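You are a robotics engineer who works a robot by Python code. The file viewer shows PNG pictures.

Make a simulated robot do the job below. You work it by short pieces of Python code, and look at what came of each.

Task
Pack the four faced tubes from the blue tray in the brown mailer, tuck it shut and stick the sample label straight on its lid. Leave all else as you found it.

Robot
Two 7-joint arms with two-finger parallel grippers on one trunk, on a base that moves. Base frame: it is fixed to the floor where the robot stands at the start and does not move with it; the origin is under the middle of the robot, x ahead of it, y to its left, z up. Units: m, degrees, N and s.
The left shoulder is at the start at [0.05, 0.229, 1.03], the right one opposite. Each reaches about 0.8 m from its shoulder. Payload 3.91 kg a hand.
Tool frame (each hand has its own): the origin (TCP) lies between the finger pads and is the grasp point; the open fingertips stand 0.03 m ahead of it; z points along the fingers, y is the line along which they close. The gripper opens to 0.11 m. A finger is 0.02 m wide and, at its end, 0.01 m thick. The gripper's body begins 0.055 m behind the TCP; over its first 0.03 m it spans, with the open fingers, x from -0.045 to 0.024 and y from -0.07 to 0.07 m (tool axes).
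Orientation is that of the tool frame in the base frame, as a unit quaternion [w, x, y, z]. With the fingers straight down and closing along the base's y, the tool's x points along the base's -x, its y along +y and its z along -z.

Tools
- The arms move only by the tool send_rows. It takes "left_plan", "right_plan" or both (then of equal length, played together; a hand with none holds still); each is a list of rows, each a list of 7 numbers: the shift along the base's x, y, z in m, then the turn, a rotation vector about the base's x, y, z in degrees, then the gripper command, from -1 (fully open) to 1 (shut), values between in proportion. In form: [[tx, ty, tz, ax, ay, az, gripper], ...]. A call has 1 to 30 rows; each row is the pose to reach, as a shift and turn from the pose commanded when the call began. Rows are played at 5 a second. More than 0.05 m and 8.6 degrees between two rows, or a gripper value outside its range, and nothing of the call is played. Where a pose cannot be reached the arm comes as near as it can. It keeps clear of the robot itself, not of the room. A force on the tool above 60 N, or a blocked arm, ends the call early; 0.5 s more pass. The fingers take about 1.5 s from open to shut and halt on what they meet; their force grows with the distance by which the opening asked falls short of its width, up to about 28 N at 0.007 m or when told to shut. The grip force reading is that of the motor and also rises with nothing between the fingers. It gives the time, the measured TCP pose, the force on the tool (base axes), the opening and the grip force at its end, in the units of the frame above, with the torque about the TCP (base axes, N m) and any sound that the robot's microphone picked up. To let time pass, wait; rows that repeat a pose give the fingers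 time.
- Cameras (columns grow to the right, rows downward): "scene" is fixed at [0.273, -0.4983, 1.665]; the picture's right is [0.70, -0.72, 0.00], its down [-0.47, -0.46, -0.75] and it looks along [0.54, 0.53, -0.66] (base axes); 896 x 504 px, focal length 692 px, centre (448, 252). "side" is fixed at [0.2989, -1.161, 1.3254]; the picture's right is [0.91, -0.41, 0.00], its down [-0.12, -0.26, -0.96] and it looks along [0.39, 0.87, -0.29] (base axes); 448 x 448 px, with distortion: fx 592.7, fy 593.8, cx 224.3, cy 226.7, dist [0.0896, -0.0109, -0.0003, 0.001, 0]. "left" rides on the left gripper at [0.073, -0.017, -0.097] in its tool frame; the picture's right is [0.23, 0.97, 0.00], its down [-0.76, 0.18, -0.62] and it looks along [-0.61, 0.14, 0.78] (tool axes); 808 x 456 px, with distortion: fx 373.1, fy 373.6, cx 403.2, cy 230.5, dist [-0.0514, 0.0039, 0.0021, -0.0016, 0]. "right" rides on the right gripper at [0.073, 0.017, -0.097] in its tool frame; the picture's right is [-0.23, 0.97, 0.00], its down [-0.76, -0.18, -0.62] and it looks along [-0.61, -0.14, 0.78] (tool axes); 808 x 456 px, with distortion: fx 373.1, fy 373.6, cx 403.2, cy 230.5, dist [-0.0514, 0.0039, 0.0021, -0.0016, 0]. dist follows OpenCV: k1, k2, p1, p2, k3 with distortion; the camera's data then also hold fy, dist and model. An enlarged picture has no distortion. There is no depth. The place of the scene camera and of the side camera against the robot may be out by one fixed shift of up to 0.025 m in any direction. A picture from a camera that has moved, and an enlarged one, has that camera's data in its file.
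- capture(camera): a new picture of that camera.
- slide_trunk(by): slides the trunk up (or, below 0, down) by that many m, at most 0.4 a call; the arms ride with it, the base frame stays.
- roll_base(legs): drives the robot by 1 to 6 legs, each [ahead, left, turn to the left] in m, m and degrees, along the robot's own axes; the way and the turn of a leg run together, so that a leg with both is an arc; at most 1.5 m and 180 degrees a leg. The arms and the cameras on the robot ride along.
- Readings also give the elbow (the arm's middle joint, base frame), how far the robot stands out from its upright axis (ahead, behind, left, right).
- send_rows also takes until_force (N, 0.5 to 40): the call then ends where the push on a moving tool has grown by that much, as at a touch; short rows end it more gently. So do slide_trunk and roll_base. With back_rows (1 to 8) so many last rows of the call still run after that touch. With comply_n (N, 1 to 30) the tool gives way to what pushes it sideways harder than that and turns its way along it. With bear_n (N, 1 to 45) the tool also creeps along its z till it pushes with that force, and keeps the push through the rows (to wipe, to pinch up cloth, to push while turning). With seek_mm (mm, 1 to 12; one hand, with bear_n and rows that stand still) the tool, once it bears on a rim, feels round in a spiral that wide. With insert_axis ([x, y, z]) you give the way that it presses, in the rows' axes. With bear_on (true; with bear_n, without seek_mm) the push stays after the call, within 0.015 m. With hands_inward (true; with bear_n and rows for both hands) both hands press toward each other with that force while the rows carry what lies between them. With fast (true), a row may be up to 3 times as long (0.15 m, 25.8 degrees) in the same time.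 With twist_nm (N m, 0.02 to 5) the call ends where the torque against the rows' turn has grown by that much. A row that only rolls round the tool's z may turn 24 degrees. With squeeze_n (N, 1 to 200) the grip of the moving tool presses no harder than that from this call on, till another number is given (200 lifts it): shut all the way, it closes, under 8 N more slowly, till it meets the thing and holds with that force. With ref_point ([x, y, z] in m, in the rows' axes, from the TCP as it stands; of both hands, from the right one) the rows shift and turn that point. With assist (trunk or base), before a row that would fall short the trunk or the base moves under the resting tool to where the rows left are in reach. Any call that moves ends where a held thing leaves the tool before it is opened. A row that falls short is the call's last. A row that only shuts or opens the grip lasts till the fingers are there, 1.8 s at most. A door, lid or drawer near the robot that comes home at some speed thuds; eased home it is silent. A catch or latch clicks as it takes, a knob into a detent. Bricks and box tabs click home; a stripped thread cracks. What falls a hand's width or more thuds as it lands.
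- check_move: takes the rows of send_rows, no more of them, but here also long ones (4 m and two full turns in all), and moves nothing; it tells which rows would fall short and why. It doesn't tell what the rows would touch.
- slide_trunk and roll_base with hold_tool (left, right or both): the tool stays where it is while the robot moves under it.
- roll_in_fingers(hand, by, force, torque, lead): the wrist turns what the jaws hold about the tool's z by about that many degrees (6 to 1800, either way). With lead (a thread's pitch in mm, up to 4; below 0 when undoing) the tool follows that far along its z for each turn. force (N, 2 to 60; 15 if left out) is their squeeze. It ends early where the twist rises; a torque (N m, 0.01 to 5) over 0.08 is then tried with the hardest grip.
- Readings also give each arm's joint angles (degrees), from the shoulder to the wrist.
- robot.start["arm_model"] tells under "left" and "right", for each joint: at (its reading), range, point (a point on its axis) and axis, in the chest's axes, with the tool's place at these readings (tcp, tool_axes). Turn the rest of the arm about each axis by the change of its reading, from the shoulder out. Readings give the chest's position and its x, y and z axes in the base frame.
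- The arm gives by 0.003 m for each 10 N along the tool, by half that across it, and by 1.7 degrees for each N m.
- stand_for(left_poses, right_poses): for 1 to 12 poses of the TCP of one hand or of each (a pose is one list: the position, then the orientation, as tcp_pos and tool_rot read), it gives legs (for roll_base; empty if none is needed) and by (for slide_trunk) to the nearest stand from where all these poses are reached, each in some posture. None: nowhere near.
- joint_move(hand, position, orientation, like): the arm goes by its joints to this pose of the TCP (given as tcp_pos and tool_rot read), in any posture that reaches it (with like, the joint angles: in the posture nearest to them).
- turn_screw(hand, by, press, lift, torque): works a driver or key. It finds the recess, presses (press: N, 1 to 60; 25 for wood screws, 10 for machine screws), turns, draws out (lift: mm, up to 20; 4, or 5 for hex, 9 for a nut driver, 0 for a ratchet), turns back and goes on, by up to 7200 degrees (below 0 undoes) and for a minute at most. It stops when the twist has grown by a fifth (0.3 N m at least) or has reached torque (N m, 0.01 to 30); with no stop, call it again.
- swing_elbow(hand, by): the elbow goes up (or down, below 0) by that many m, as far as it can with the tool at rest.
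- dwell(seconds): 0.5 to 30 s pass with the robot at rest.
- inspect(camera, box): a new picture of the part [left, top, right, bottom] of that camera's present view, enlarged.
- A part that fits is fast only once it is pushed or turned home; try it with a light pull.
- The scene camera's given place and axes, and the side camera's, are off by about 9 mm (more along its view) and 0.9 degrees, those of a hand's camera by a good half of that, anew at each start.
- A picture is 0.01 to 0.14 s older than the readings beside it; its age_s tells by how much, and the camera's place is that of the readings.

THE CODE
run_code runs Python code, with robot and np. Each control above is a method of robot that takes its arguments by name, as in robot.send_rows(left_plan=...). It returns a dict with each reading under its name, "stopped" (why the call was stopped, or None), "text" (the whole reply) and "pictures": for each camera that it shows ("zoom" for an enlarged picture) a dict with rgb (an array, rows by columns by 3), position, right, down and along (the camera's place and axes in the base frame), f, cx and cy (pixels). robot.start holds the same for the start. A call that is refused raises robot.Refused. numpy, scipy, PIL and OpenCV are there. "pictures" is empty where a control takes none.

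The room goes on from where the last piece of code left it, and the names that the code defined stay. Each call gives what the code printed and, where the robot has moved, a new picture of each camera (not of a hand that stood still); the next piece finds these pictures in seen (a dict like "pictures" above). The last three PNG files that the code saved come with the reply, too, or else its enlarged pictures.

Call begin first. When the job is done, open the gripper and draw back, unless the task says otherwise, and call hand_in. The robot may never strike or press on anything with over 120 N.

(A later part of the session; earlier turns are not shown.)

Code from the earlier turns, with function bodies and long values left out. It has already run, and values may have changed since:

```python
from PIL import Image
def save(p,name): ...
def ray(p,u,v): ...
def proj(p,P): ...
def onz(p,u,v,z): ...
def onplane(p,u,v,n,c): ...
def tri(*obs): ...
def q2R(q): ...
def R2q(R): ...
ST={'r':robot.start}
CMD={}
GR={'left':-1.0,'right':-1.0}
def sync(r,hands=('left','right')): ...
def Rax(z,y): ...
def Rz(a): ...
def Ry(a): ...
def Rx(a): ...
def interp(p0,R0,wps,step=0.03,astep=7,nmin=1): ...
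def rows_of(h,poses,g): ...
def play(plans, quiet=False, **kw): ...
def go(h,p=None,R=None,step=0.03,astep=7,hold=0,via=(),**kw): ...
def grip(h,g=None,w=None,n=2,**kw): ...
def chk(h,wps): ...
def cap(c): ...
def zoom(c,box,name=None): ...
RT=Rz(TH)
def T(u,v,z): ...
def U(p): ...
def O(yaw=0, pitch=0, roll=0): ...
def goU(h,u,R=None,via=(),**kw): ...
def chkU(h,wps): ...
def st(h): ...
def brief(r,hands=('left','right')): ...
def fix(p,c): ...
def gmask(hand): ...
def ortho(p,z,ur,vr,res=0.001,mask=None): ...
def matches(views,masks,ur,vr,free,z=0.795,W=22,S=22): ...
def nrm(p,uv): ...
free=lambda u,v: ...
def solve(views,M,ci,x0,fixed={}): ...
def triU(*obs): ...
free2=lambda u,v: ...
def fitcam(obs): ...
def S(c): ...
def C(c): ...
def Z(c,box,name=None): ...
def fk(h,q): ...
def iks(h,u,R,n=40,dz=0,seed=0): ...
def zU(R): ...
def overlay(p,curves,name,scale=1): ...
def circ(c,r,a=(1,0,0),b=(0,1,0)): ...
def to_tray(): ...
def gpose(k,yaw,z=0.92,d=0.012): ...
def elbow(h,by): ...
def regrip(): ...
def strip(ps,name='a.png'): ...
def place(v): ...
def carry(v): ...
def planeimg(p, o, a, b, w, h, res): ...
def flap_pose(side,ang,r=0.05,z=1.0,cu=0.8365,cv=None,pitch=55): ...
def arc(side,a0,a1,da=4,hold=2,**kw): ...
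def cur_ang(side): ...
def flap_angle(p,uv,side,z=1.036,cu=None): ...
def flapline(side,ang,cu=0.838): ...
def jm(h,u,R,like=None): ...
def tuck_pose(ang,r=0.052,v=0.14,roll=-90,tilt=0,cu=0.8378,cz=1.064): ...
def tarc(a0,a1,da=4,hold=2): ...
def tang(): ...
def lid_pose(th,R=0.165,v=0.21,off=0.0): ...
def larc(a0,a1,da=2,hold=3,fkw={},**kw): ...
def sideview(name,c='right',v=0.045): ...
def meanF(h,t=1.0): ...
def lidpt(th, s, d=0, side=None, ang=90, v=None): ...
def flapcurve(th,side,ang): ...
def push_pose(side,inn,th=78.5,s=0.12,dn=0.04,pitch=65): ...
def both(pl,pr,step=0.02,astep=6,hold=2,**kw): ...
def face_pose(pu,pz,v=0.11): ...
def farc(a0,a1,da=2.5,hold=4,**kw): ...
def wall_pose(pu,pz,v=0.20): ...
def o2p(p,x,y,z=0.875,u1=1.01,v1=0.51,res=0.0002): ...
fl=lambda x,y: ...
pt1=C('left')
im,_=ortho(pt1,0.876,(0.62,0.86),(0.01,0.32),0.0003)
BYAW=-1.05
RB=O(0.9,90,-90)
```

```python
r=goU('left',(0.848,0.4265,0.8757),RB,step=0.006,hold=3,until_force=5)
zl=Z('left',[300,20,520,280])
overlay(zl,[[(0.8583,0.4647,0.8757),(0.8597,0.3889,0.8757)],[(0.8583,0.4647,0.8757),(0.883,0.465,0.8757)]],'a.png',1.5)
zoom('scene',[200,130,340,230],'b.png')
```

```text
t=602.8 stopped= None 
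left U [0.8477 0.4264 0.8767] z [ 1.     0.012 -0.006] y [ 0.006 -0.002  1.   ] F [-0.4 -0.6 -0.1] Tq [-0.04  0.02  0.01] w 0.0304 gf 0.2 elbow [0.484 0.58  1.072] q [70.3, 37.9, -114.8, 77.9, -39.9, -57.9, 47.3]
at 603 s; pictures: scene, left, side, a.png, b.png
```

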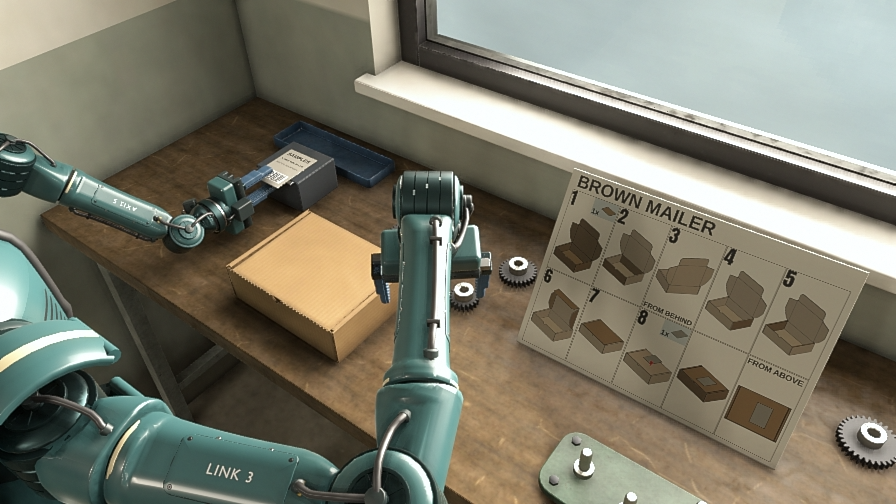

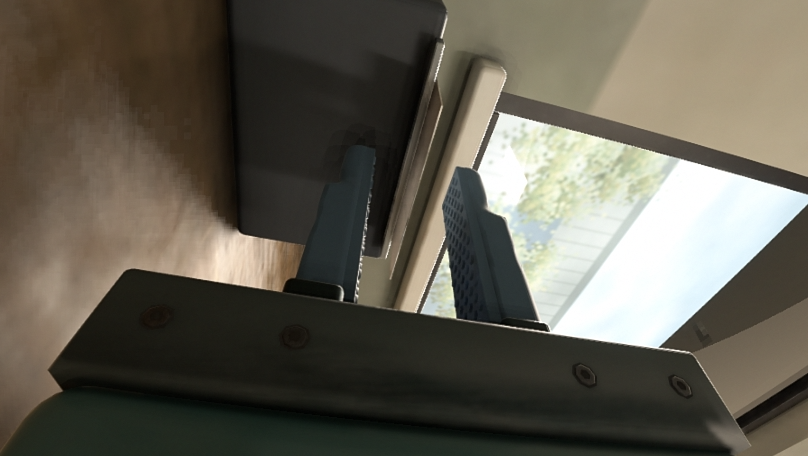

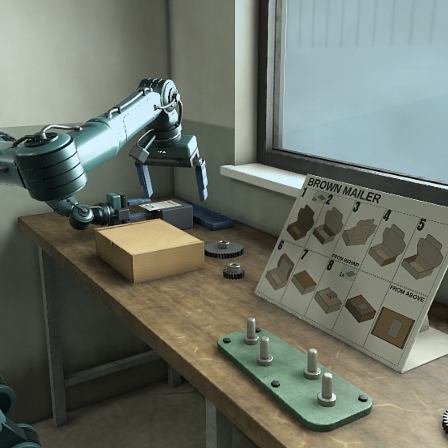

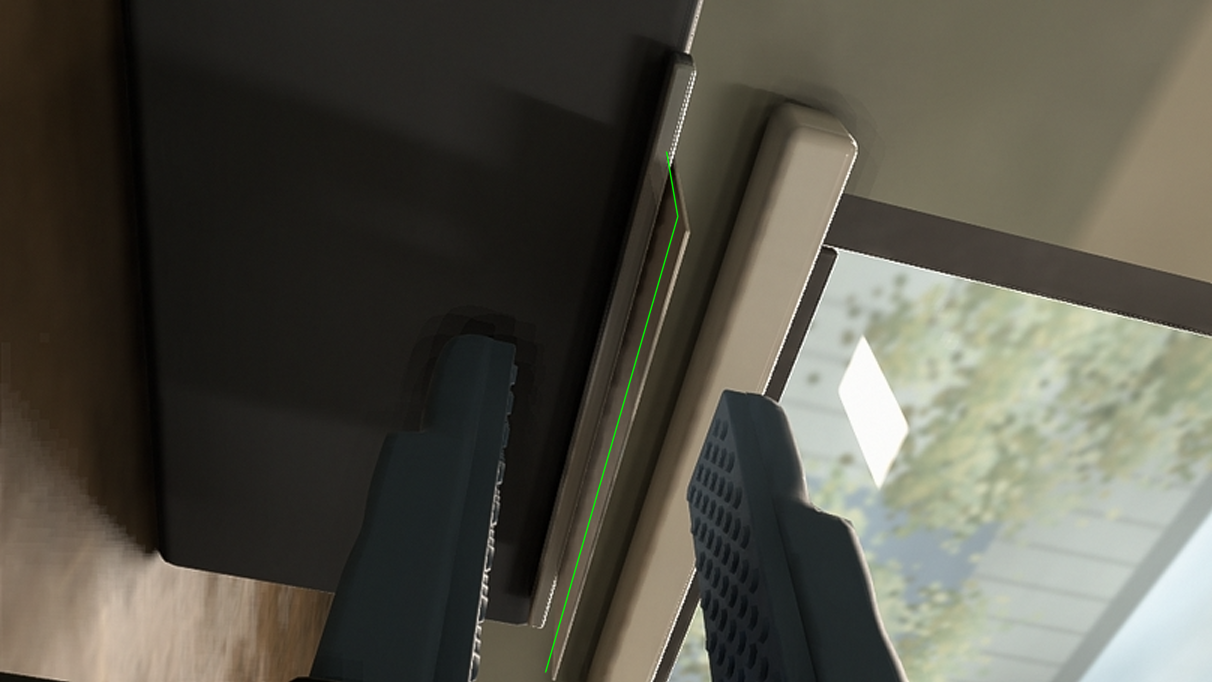

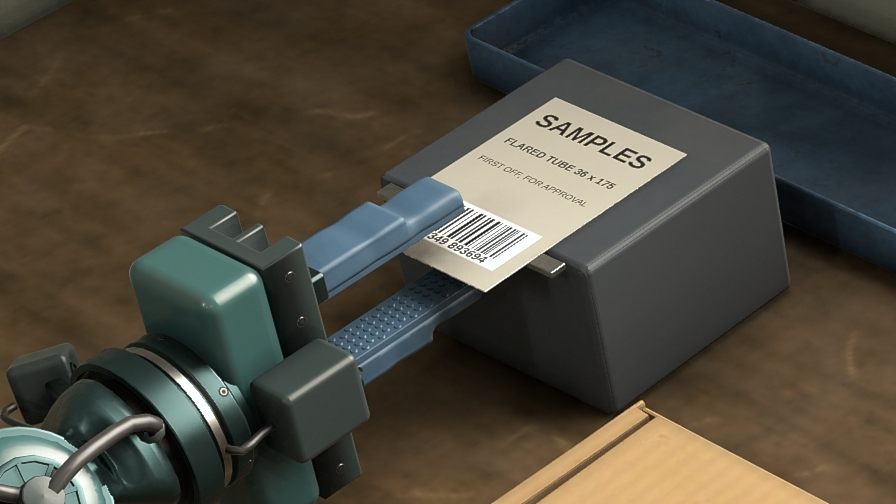

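```python
grip('left',g=1,n=4,squeeze_n=200)
meanF('left',0.6)
GP=(U(ST['r']['left_tcp_pos']),q2R(ST['r']['left_tool_rot']))
r=goU('left',(0.838,0.4263,0.8785),RB,step=0.002,hold=4,until_force=6)
meanF('left',0.6)
zoom('scene',[200,130,340,230],'b.png')
```

```text
t=604.2 stopped= None 
left U [0.8477 0.4265 0.8768] z [ 1.     0.012 -0.006] y [ 0.006 -0.002  1.   ] F [-0.6  0.8  0.4] Tq [ 0.04 -0.04 -0.02] w 0.0001 gf 23.9 elbow [0.484 0.58  1.072] q [70.2, 37.9, -114.8, 77.9, -40.0, -57.9, 47.4]
['left_mean force: [-0.12, 0.15, 0.55]', 'right_mean force: [-0.06, 0.22, -0.11]']
t=607.0 stopped= None 
left U [0.8376 0.4253 0.8789] z [ 1.     0.012 -0.006] y [ 0.006 -0.002  1.   ] F [-0.2  0.1  0.2] Tq [-0.02  0.01  0.01] w 0.0001 gf 24.7 elbow [0.482 0.587 1.068] q [70.4, 39.5, -114.7, 81.3, -39.7, -59.3, 45.8]
['left_mean force: [-0.28, -0.16, 0.04]', 'right_mean force: [0.27, 0.19, 0.16]']
at 608 s; pictures: scene, left, side, b.png
```

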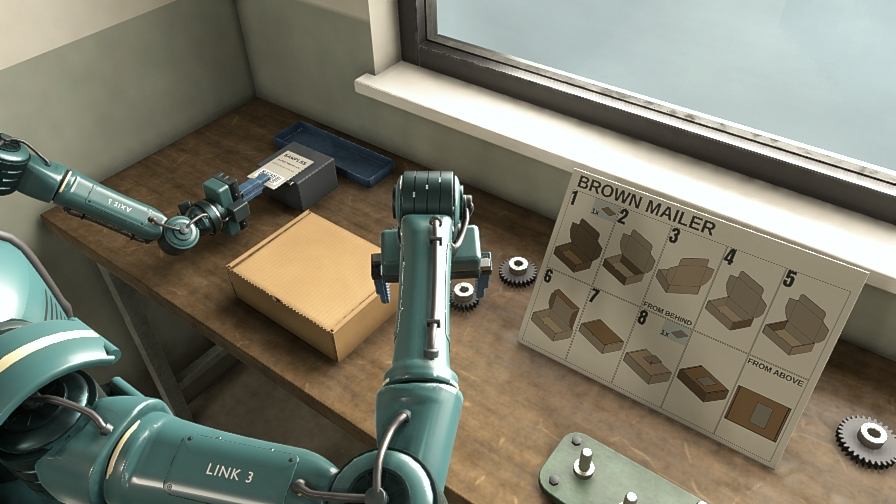

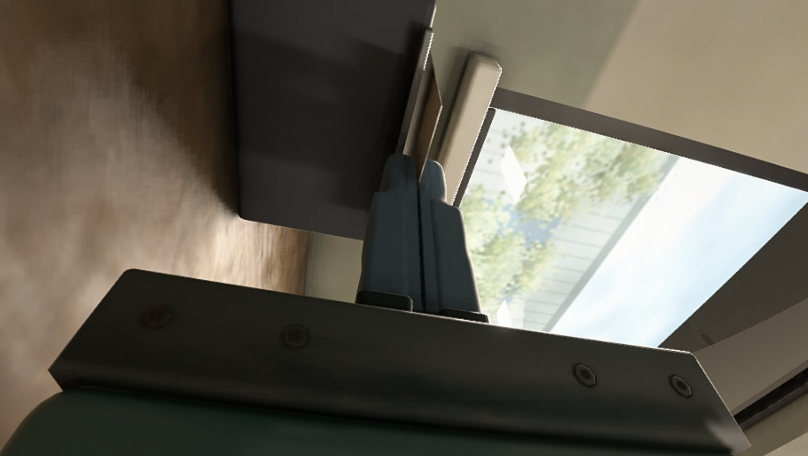

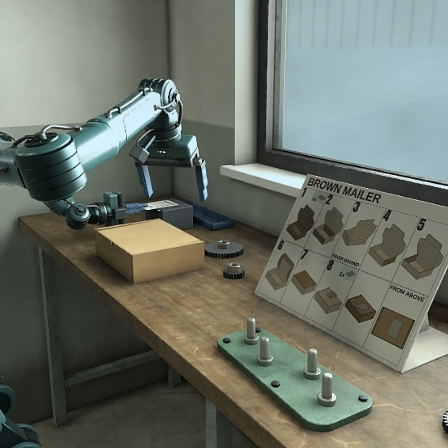

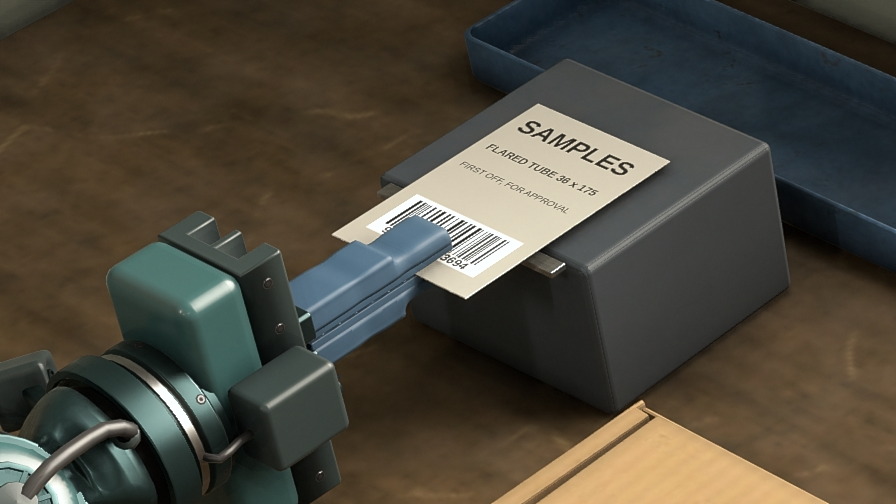

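```python
goU('left',(0.82,0.426,0.93),RB,step=0.01,hold=1,quiet=True)
RP=O(BYAW,90,-90)
goU('left',(0.672,0.1435,0.93),RP,via=[((0.72,0.40,0.95),RB),((0.68,0.25,0.95),RP)],step=0.02,hold=3)
GR['right']=-1
goU('right',(0.745,0.06,1.05),O(80,8),step=0.02,hold=3)
pr=C('right'); im,_=ortho(pr,0.93,(0.62,0.86),(0.01,0.32),0.0003); Image.fromarray(im).save('a.png')
zoom('side',[70,170,220,290],'b.png')
```

```text
t=614.0 stopped= None 
left U [0.6725 0.1432 0.9295] z [ 1.    -0.02  -0.004] y [ 0.004 -0.002  1.   ] F [ 0.   0.7 -0.3] Tq [-0.   -0.03  0.01] w 0.0001 gf 23.8 elbow [0.521 0.431 1.017] q [63.3, 8.7, -108.6, 101.9, -28.7, -99.8, 14.7]
t=617.3 stopped= None 
right U [0.7427 0.065  1.0476] z [ 0.023  0.139 -0.99 ] y [-0.984  0.177  0.002] F [-0.3 -0.2  0.6] Tq [-0.01 -0.03  0.01] w 0.1098 gf 0.1 elbow [ 0.536 -0.18   1.183] q [94.8, 27.5, -83.8, 77.4, 96.4, -92.1, -28.6]
at 617 s; pictures: scene, right, left, side, a.png, b.png
```

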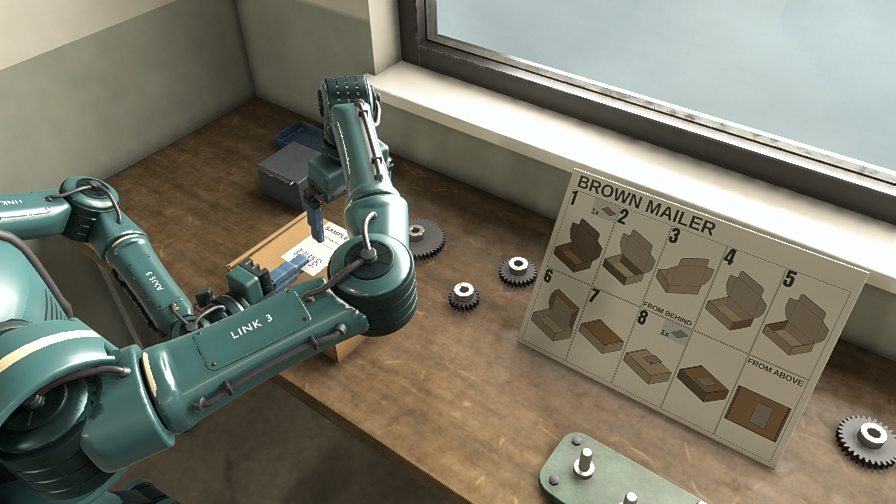

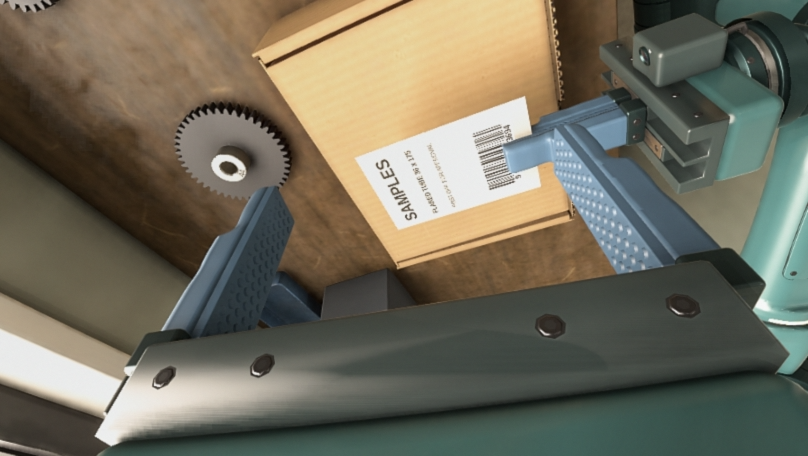

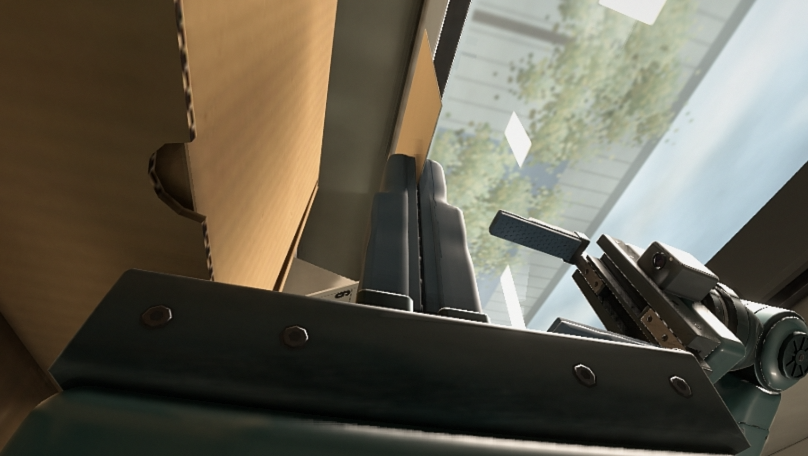

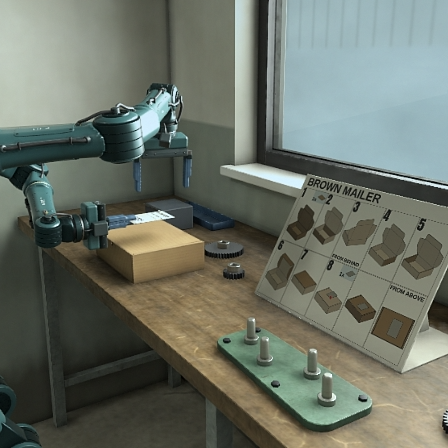

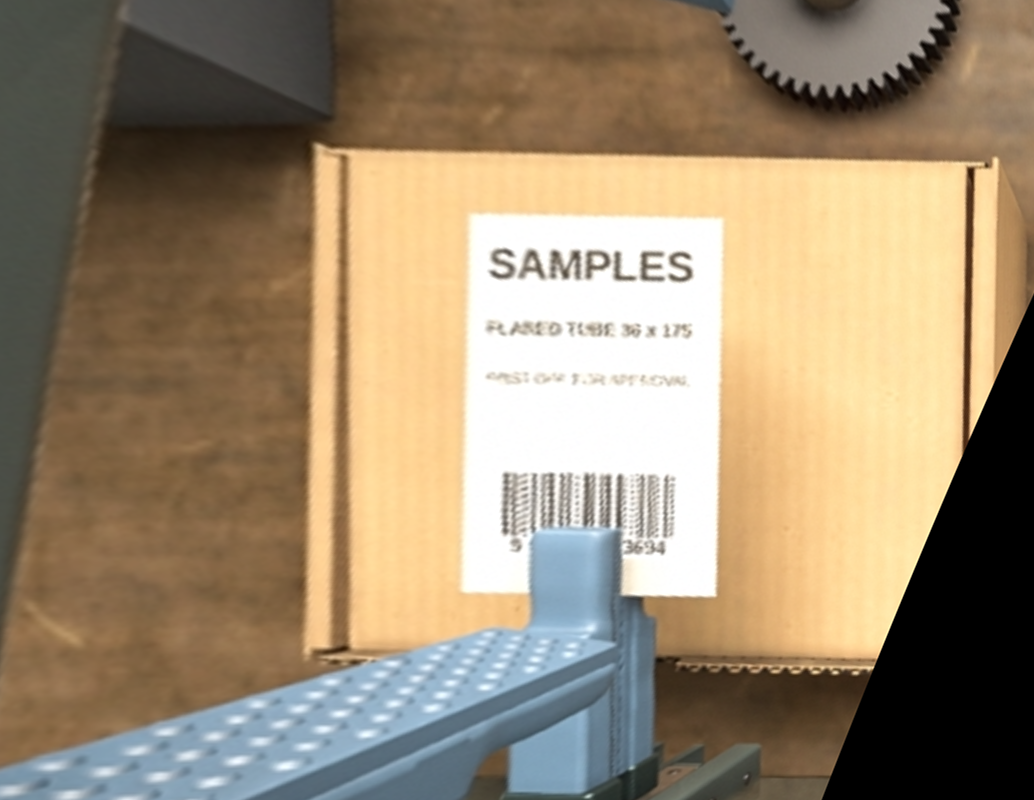

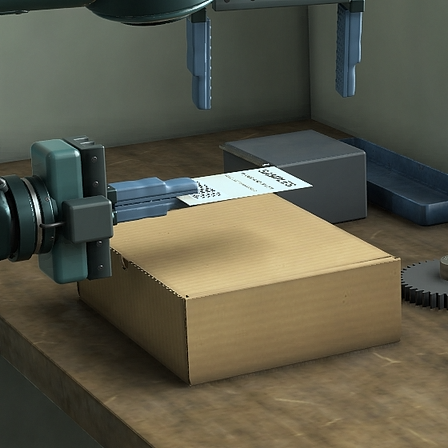

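```python
RQ=O(BYAW,82,-90)
goU('left',(0.6742,0.1436,0.905),RQ,step=0.006,astep=2,hold=3)
goU('right',(0.78,0.05,0.965),O(90,35),step=0.02,hold=3)
r=goU('left',(0.6742,0.1436,0.896),RQ,step=0.002,hold=4,until_force=4)
pr=C('right')
Image.fromarray(planeimg(pr,(0.64,0.1035,0.93),(1,0,0),(0,0,-1),1100,450,0.0002)).save('a.png')
zoom('side',[100,205,190,260],'b.png')
```

```text
t=618.9 stopped= None 
left U [0.6737 0.1449 0.9038] z [ 0.99  -0.016 -0.138] y [0.138 0.003 0.99 ] F [ 0.2  0.2 -0.4] Tq [-0.01  0.    0.  ] w 0.0001 gf 24.9 elbow [0.517 0.433 1.011] q [61.8, 9.4, -106.8, 101.3, -22.7, -96.4, 14.7]
t=620.8 stopped= None 
right U [0.7774 0.0518 0.9643] z [ 0.006  0.575 -0.818] y [-1.     0.005 -0.005] F [-0.7  0.9  0.2] Tq [ 0.01 -0.   -0.03] w 0.1098 gf 0.0 elbow [ 0.521 -0.208  1.105] q [77.3, 33.3, -75.0, 68.6, 106.7, -73.9, -59.2]
t=622.7 stopped= None 
left U [0.6737 0.1448 0.8963] z [ 0.99  -0.016 -0.138] y [0.138 0.003 0.99 ] F [ 0.8 -0.6 -0.4] Tq [-0.01  0.   -0.01] w 0.0001 gf 24.8 elbow [0.517 0.435 1.007] q [61.0, 9.2, -107.3, 100.3, -23.5, -96.1, 15.3]
at 623 s; pictures: scene, right, left, side, a.png, b.png
```

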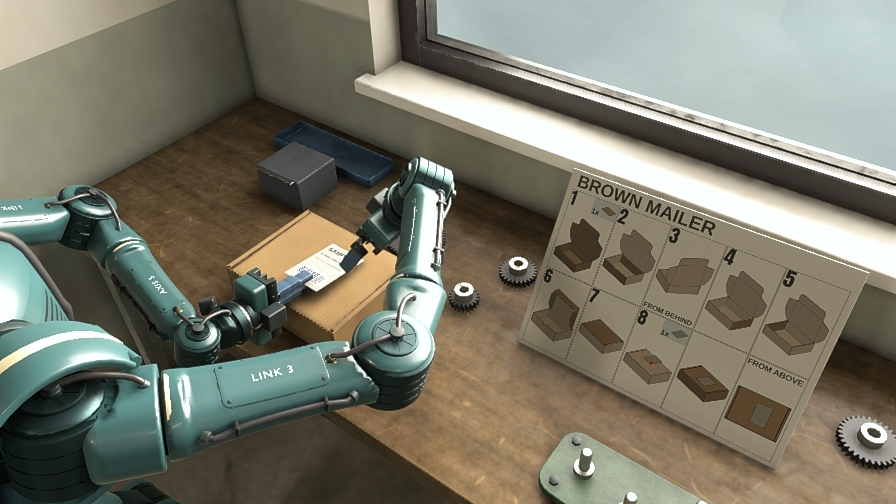

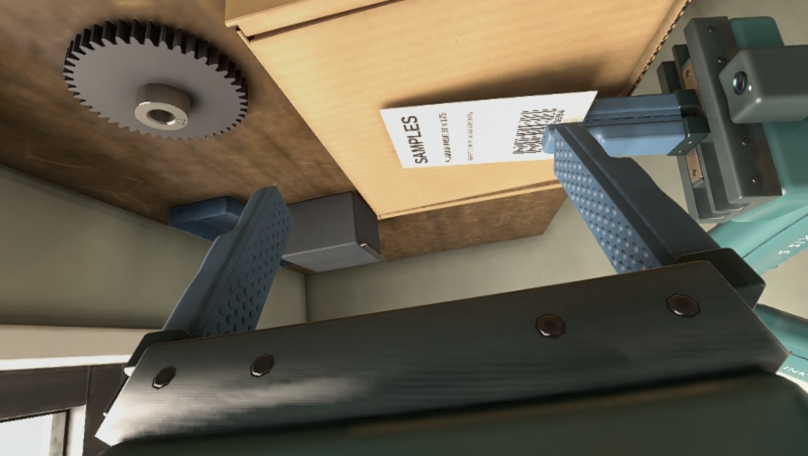

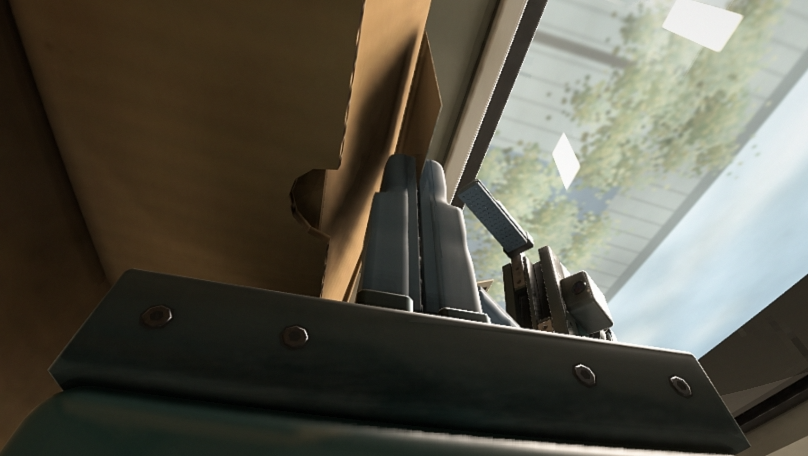

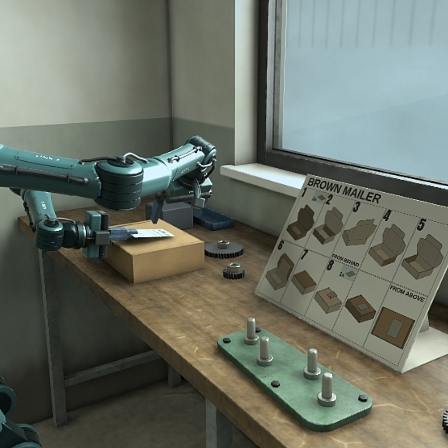

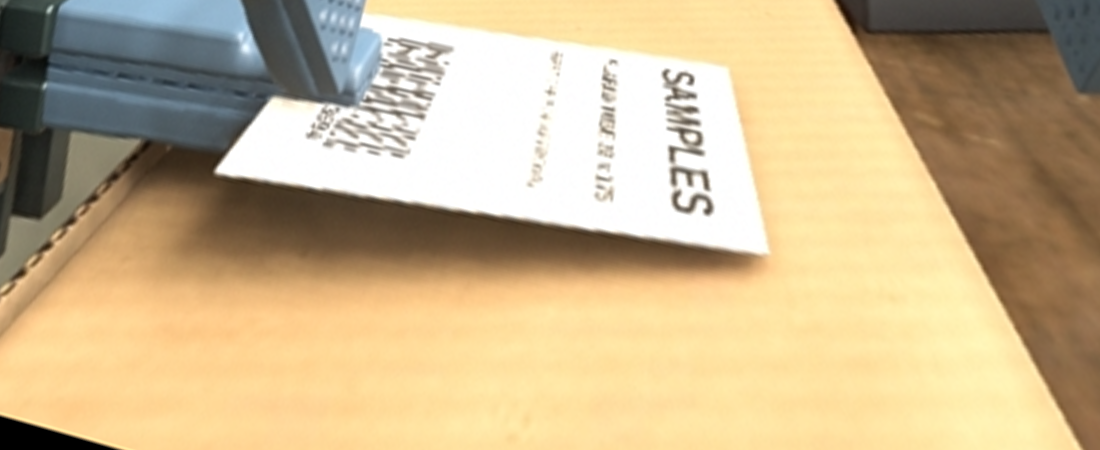

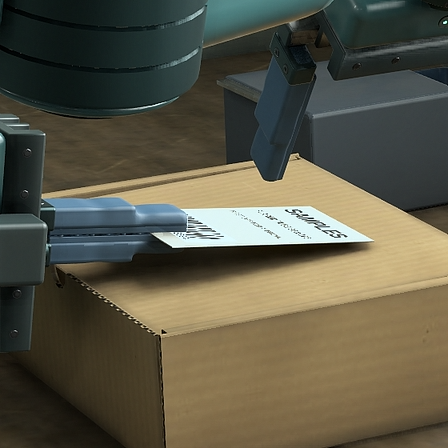

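```python
RQ=O(BYAW-0.15,82,-90)
r=goU('left',(0.6748,0.1428,0.8932),RQ,step=0.001,hold=4,until_force=4)
zoom('left',[340,0,480,200],'a.png')
GR['right']=1
RR=O(90,6)
def tip_pose(u,v,z,R=None):
    R=RR if R is None else R
    return np.array([u,v,z])-0.03*zU(R),R
grip('right',g=1,n=3,quiet=True)
goU('right',*tip_pose(0.802,0.1413,0.889),via=[tip_pose(0.80,0.12,0.93)],step=0.012,hold=3)
zoom('side',[100,205,190,260],'b.png')
```

```text
t=624.3 stopped= None 
left U [0.6755 0.1433 0.8927] z [ 0.99  -0.016 -0.138] y [0.138 0.003 0.99 ] F [ 0.   0.8 -0.6] Tq [-0.01  0.01  0.04] w 0.0001 gf 24.0 elbow [0.515 0.431 1.002] q [60.8, 9.0, -107.4, 99.8, -23.6, -95.8, 15.5]
t=631.0 stopped= None 
right U [0.801  0.1398 0.9189] z [ 0.001  0.103 -0.995] y [-1.     0.003 -0.001] F [0.3 0.5 0.6] Tq [0.02 0.03 0.01] w 0.0 gf 9.6 elbow [ 0.561 -0.061  1.134] q [85.0, 4.8, -91.2, 45.0, 92.1, -81.4, -49.5]
at 631 s; pictures: scene, right, side, a.png, b.png
```

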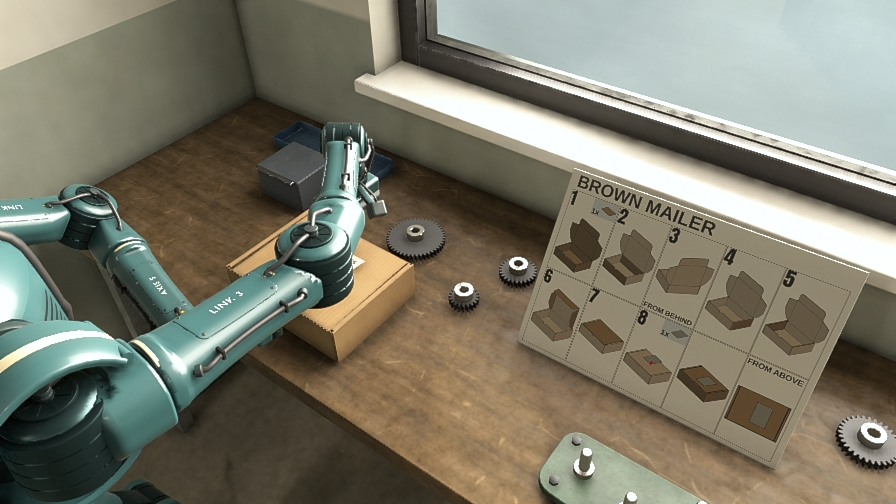

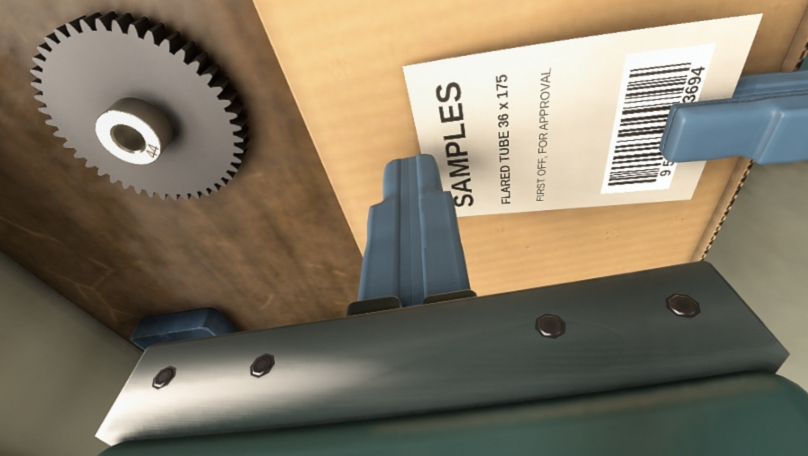

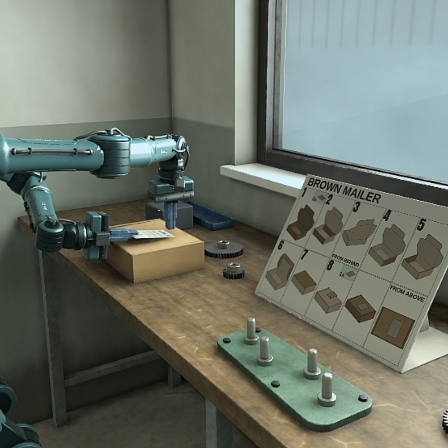

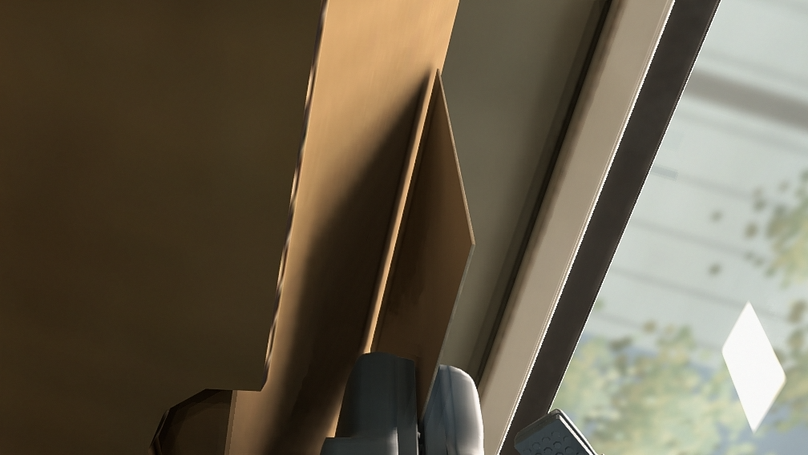

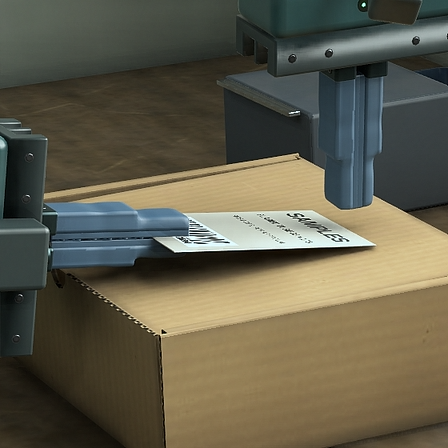

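```python
RQ=O(BYAW-0.15,81,-90)
r=goU('left',(0.6748,0.1428,0.8930),RQ,step=0.001,astep=0.4,hold=4,until_force=4)
zoom('left',[340,0,480,200],'a.png')
goU('right',*tip_pose(0.803,0.1418,0.879),step=0.003,hold=2,until_force=4)
r=play({'right':[CMD['right']]*12},bear_n=3,bear_on=True)
meanF('right',0.6); st('left')
zoom('side',[100,205,190,260],'b.png')
```

```text
t=632.6 stopped= None 
left U [0.6746 0.144  0.8923] z [ 0.989 -0.017 -0.148] y [ 0.148 -0.002  0.989] F [0.1 0.7 1.2] Tq [-0.   -0.23  0.04] w 0.0001 gf 25.0 elbow [0.519 0.434 1.007] q [61.3, 8.9, -107.7, 99.8, -22.4, -95.7, 15.7]
t=634.0 stopped= None 
right U [0.8013 0.1405 0.9084] z [ 0.001  0.103 -0.995] y [-1.     0.003 -0.001] F [ 0.4 -0.1 -0.5] Tq [0.   0.01 0.01] w 0.0 gf 9.1 elbow [ 0.561 -0.057  1.127] q [83.9, 4.3, -91.3, 43.8, 91.6, -80.6, -50.2]
t=636.6 stopped= None 
right U [0.801  0.1408 0.9072] z [ 0.001  0.103 -0.995] y [-1.     0.003 -0.001] F [ 0.6 -1.   2.6] Tq [ 0.    0.03 -0.02] w 0.0 gf 9.2 elbow [ 0.56  -0.056  1.125] q [83.7, 4.2, -91.2, 43.8, 91.4, -80.4, -50.2]
['left_mean force: [0.1, 0.08, 1.89]', 'right_mean force: [0.85, -0.16, 2.78]']
left U [0.6744 0.1441 0.8924] z [ 0.989 -0.017 -0.148] y [ 0.148 -0.002  0.989] F [0.5 0.2 1.7] Tq [-0.02 -0.22  0.  ] w 0.0001 gf 24.6 elbow [0.519 0.434 1.007] q [61.3, 9.0, -107.7, 99.8, -22.3, -95.7, 15.7]
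at 637 s; pictures: scene, right, side, a.png, b.png
```

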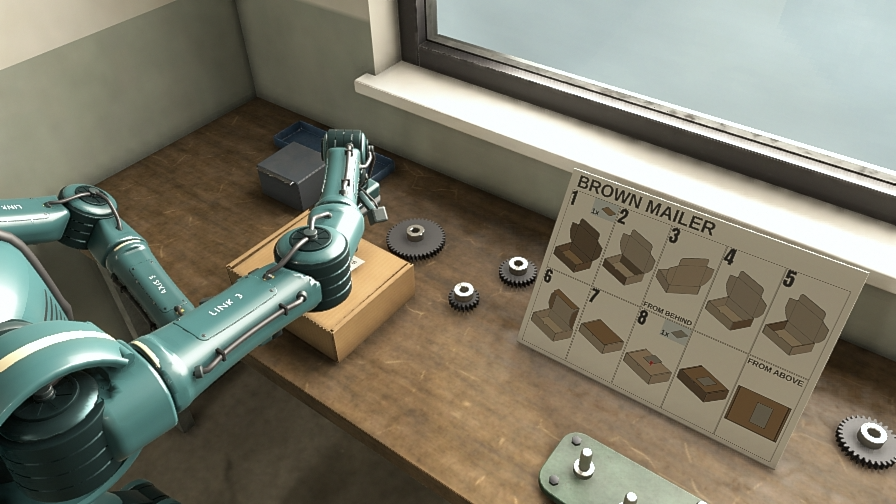

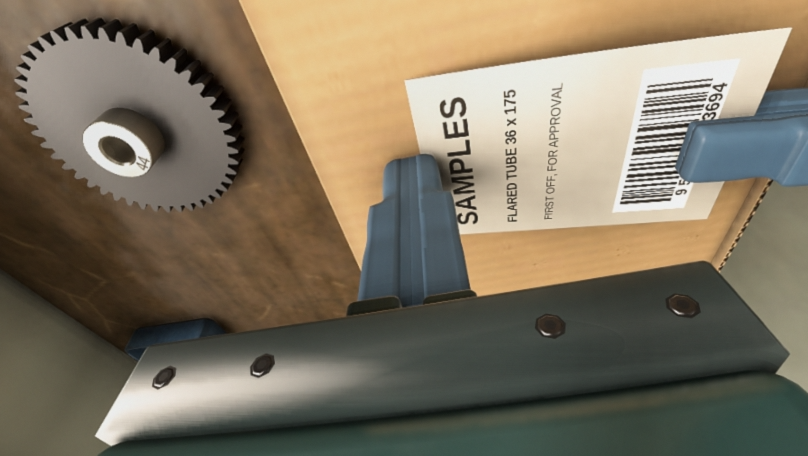

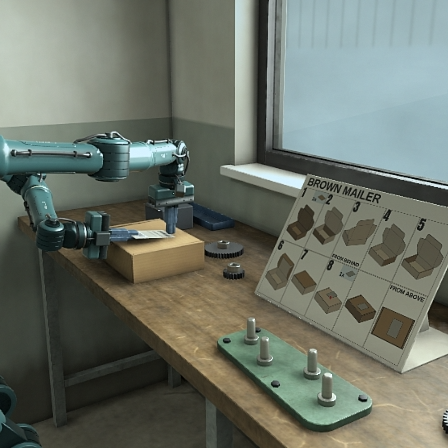

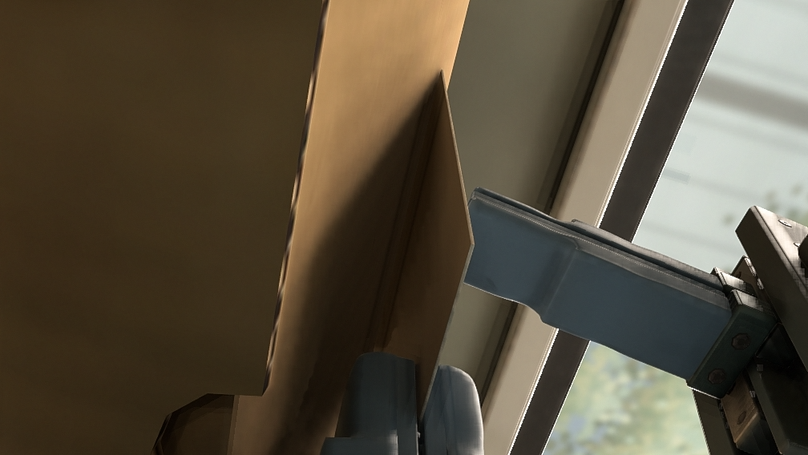

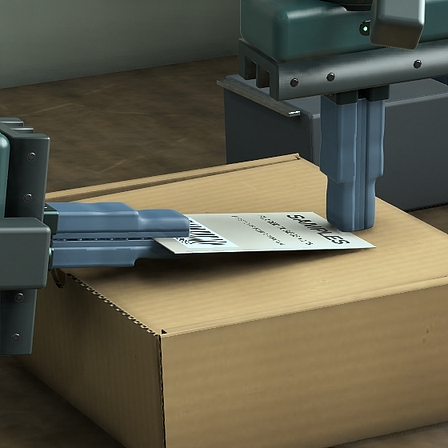

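```python
GR['left']=1-2*0.005/0.11
goU('left',(0.6748,0.1428,0.8945),RQ,step=0.0005,hold=5)
save(cap('right'),'a.png')
goU('left',np.array([0.6748,0.1428,0.8945])-0.028*zU(RQ)-[0,0,0.002],RQ,step=0.002,hold=3)
meanF('right',0.6)
zoom('side',[100,205,190,260],'b.png')
```

```text
t=639.2 stopped= None 
left U [0.6766 0.1436 0.8947] z [ 0.987 -0.017 -0.157] y [ 0.157 -0.     0.988] F [-0.1  0.9  0.2] Tq [-0.01 -0.02  0.01] w 0.0041 gf 0.3 elbow [0.518 0.437 1.009] q [61.4, 9.2, -107.3, 100.2, -22.0, -95.6, 15.6]
t=642.7 stopped= None 
left U [0.6467 0.1423 0.8967] z [ 0.987 -0.019 -0.157] y [0.157 0.002 0.988] F [0.6 0.1 0. ] Tq [0.04 0.04 0.03] w 0.0041 gf 0.0 elbow [0.511 0.434 0.998] q [59.8, 8.8, -108.1, 104.2, -23.7, -100.3, 14.4]
['left_mean force: [-0.52, 0.31, -0.09]', 'right_mean force: [0.28, 0.19, 3.01]']
at 643 s; pictures: scene, left, side, a.png, b.png
```

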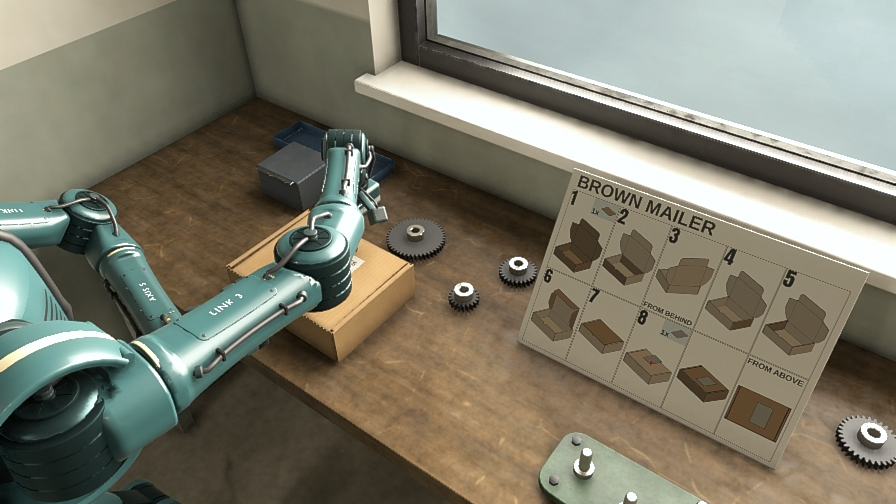

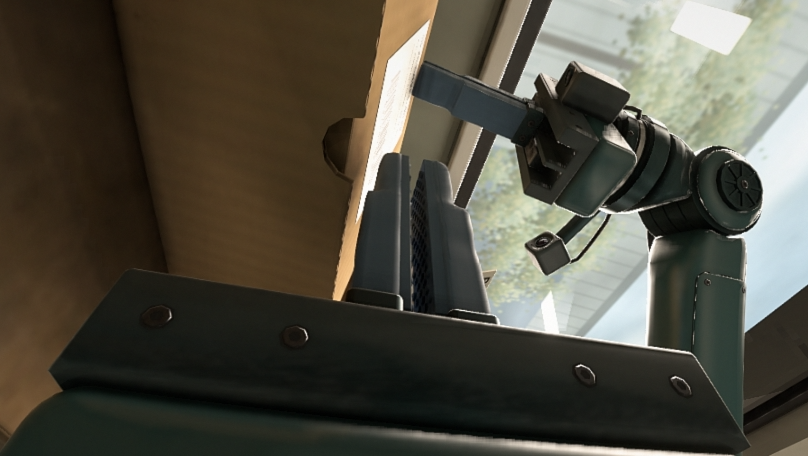

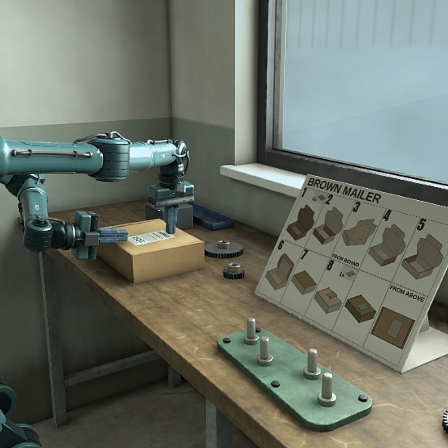

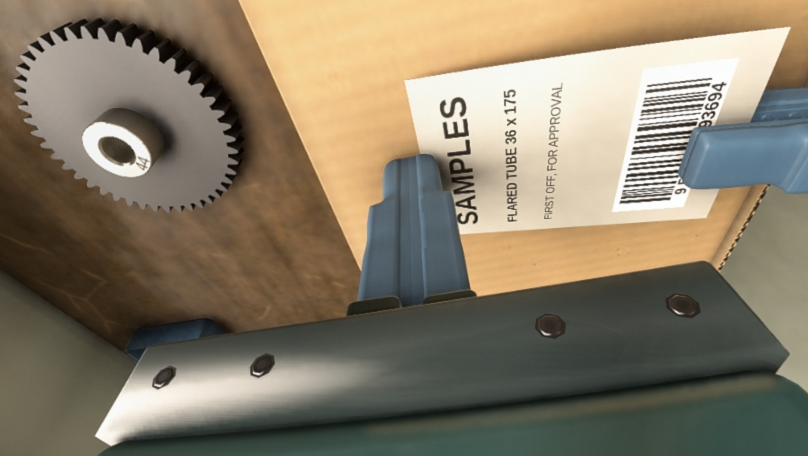

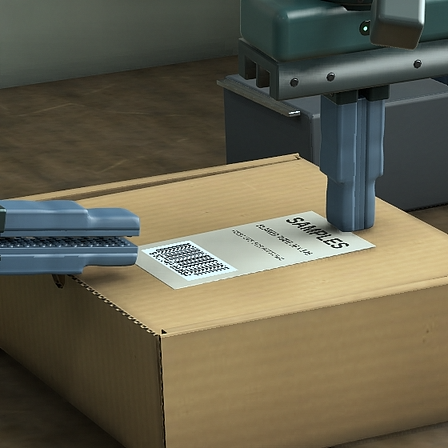

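```python
goU('left',(0.70,0.42,1.02),O(0,50,-45),via=[((0.64,0.16,0.95),RQ),((0.68,0.33,0.98),O(0,75,-80))],step=0.02,quiet=True)
goU('right',*tip_pose(0.801,0.141,0.92),step=0.006,quiet=True)
GR['right']=-1
goU('right',(0.742,0.12,1.07),O(100,-10),step=0.02,hold=3)
pr=C('right'); im,_=ortho(pr,0.875,(0.62,0.86),(0.01,0.32),0.0003); Image.fromarray(im).save('a.png')
```

```text
t=652.6 stopped= None 
right U [0.7408 0.1191 1.0676] z [ 0.029 -0.17  -0.985] y [-0.984 -0.178  0.002] F [-0.7 -0.3 -0.1] Tq [-0.03 -0.04 -0.05] w 0.1104 gf 0.1 elbow [ 0.558 -0.088  1.221] q [100.9, 9.8, -90.1, 65.5, 92.1, -103.2, -44.8]
at 653 s; pictures: scene, right, left, side, a.png
```

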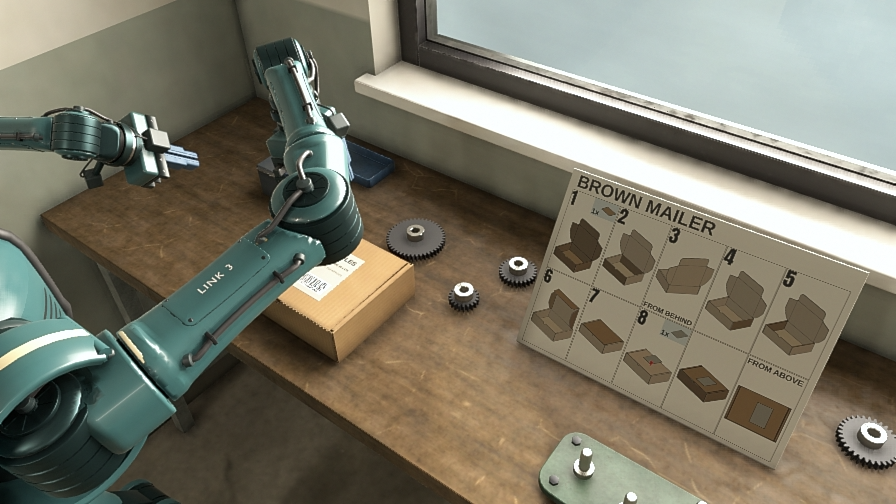

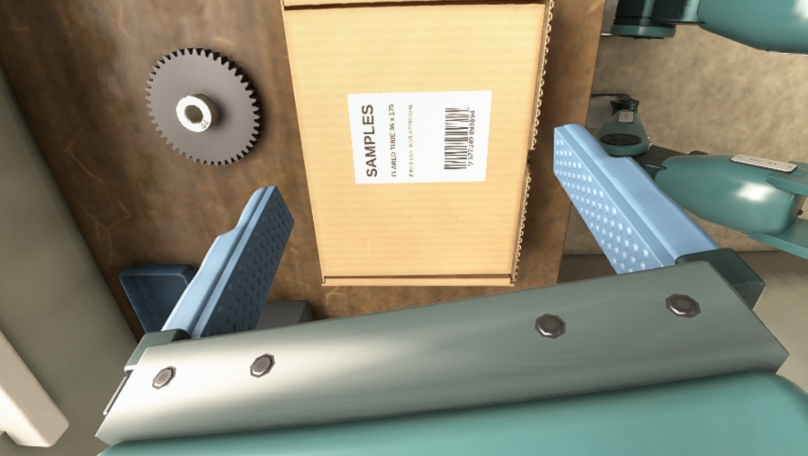

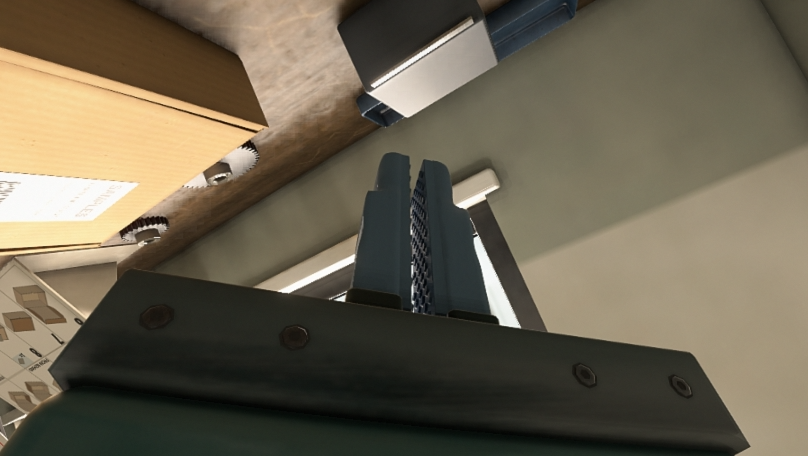

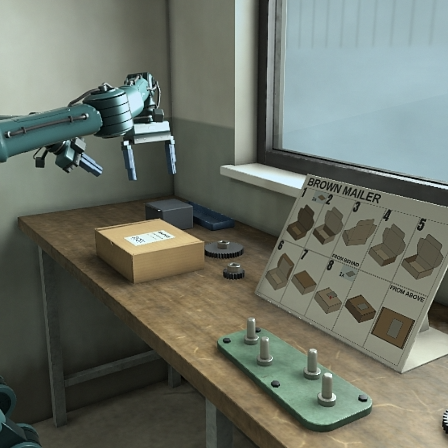

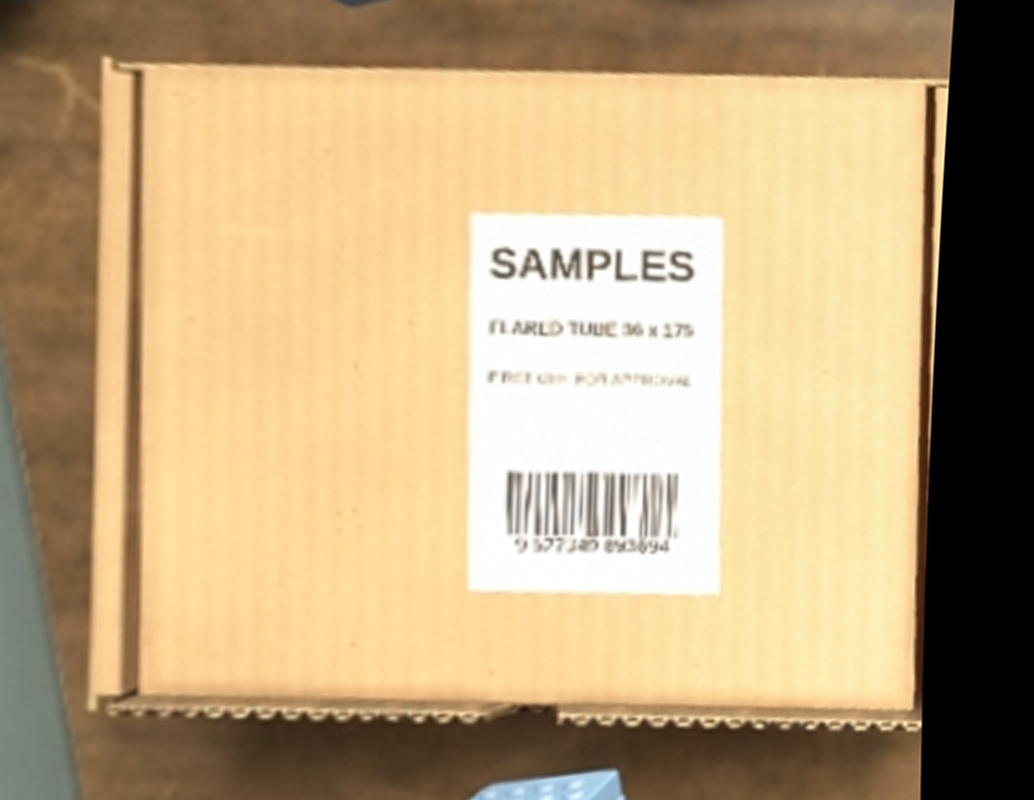

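```python
grip('right',g=1,n=3,quiet=True)
RR=O(89,2)
def press(u,v,F=8):
    goU('right',*tip_pose(u,v,0.886),step=0.015,hold=1,quiet=True)
    goU('right',*tip_pose(u,v,0.878),step=0.003,hold=1,quiet=True)
    r=play({'right':[CMD['right']]*12},bear_n=F,quiet=True)
    print((u,v),U(r['right_tcp_pos']),r.get('right_mean force'),r['stopped'],[l for l in r['text'].split('\n') if 'heard' in l])
    goU('right',*tip_pose(u,v,0.886),step=0.004,quiet=True)
goU('right',*tip_pose(0.741,0.1418,0.92),step=0.02,quiet=True)
for du,dv in [(0,0),(0.044,0.025),(0.044,-0.026),(-0.044,-0.025),(-0.044,0.026)]:
    press(0.741+du,0.1418+dv)
goU('right',*tip_pose(0.741,0.1418,0.90),step=0.015,hold=2)
zoom('side',[90,205,210,290],'b.png')
```

```text
(0.741, 0.1418) [0.7419 0.1414 0.9045] [-1.17, -1.22, 7.47] None []
(0.785, 0.1668) [0.7845 0.1637 0.9036] [-0.22, -0.48, 7.24] None []
(0.785, 0.11580000000000001) [0.7852 0.1165 0.9042] [-1.08, -0.82, 7.49] None []
(0.697, 0.11680000000000001) [0.6975 0.1151 0.9035] [-1.02, -1.22, 7.48] None []
(0.697, 0.1678) [0.6953 0.1668 0.9033] [-0.81, -0.23, 7.09] None []
t=689.9 stopped= None 
right U [0.7405 0.1385 0.9247] z [-0.002  0.033 -0.999] y [-1.     0.016  0.002] F [0.  0.7 0. ] Tq [-0.01  0.   -0.05] w 0.0001 gf 9.1 elbow [ 0.558 -0.108  1.126] q [83.7, 13.1, -87.8, 68.7, 85.1, -87.0, -33.1]
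at 690 s; pictures: scene, right, side, b.png
```

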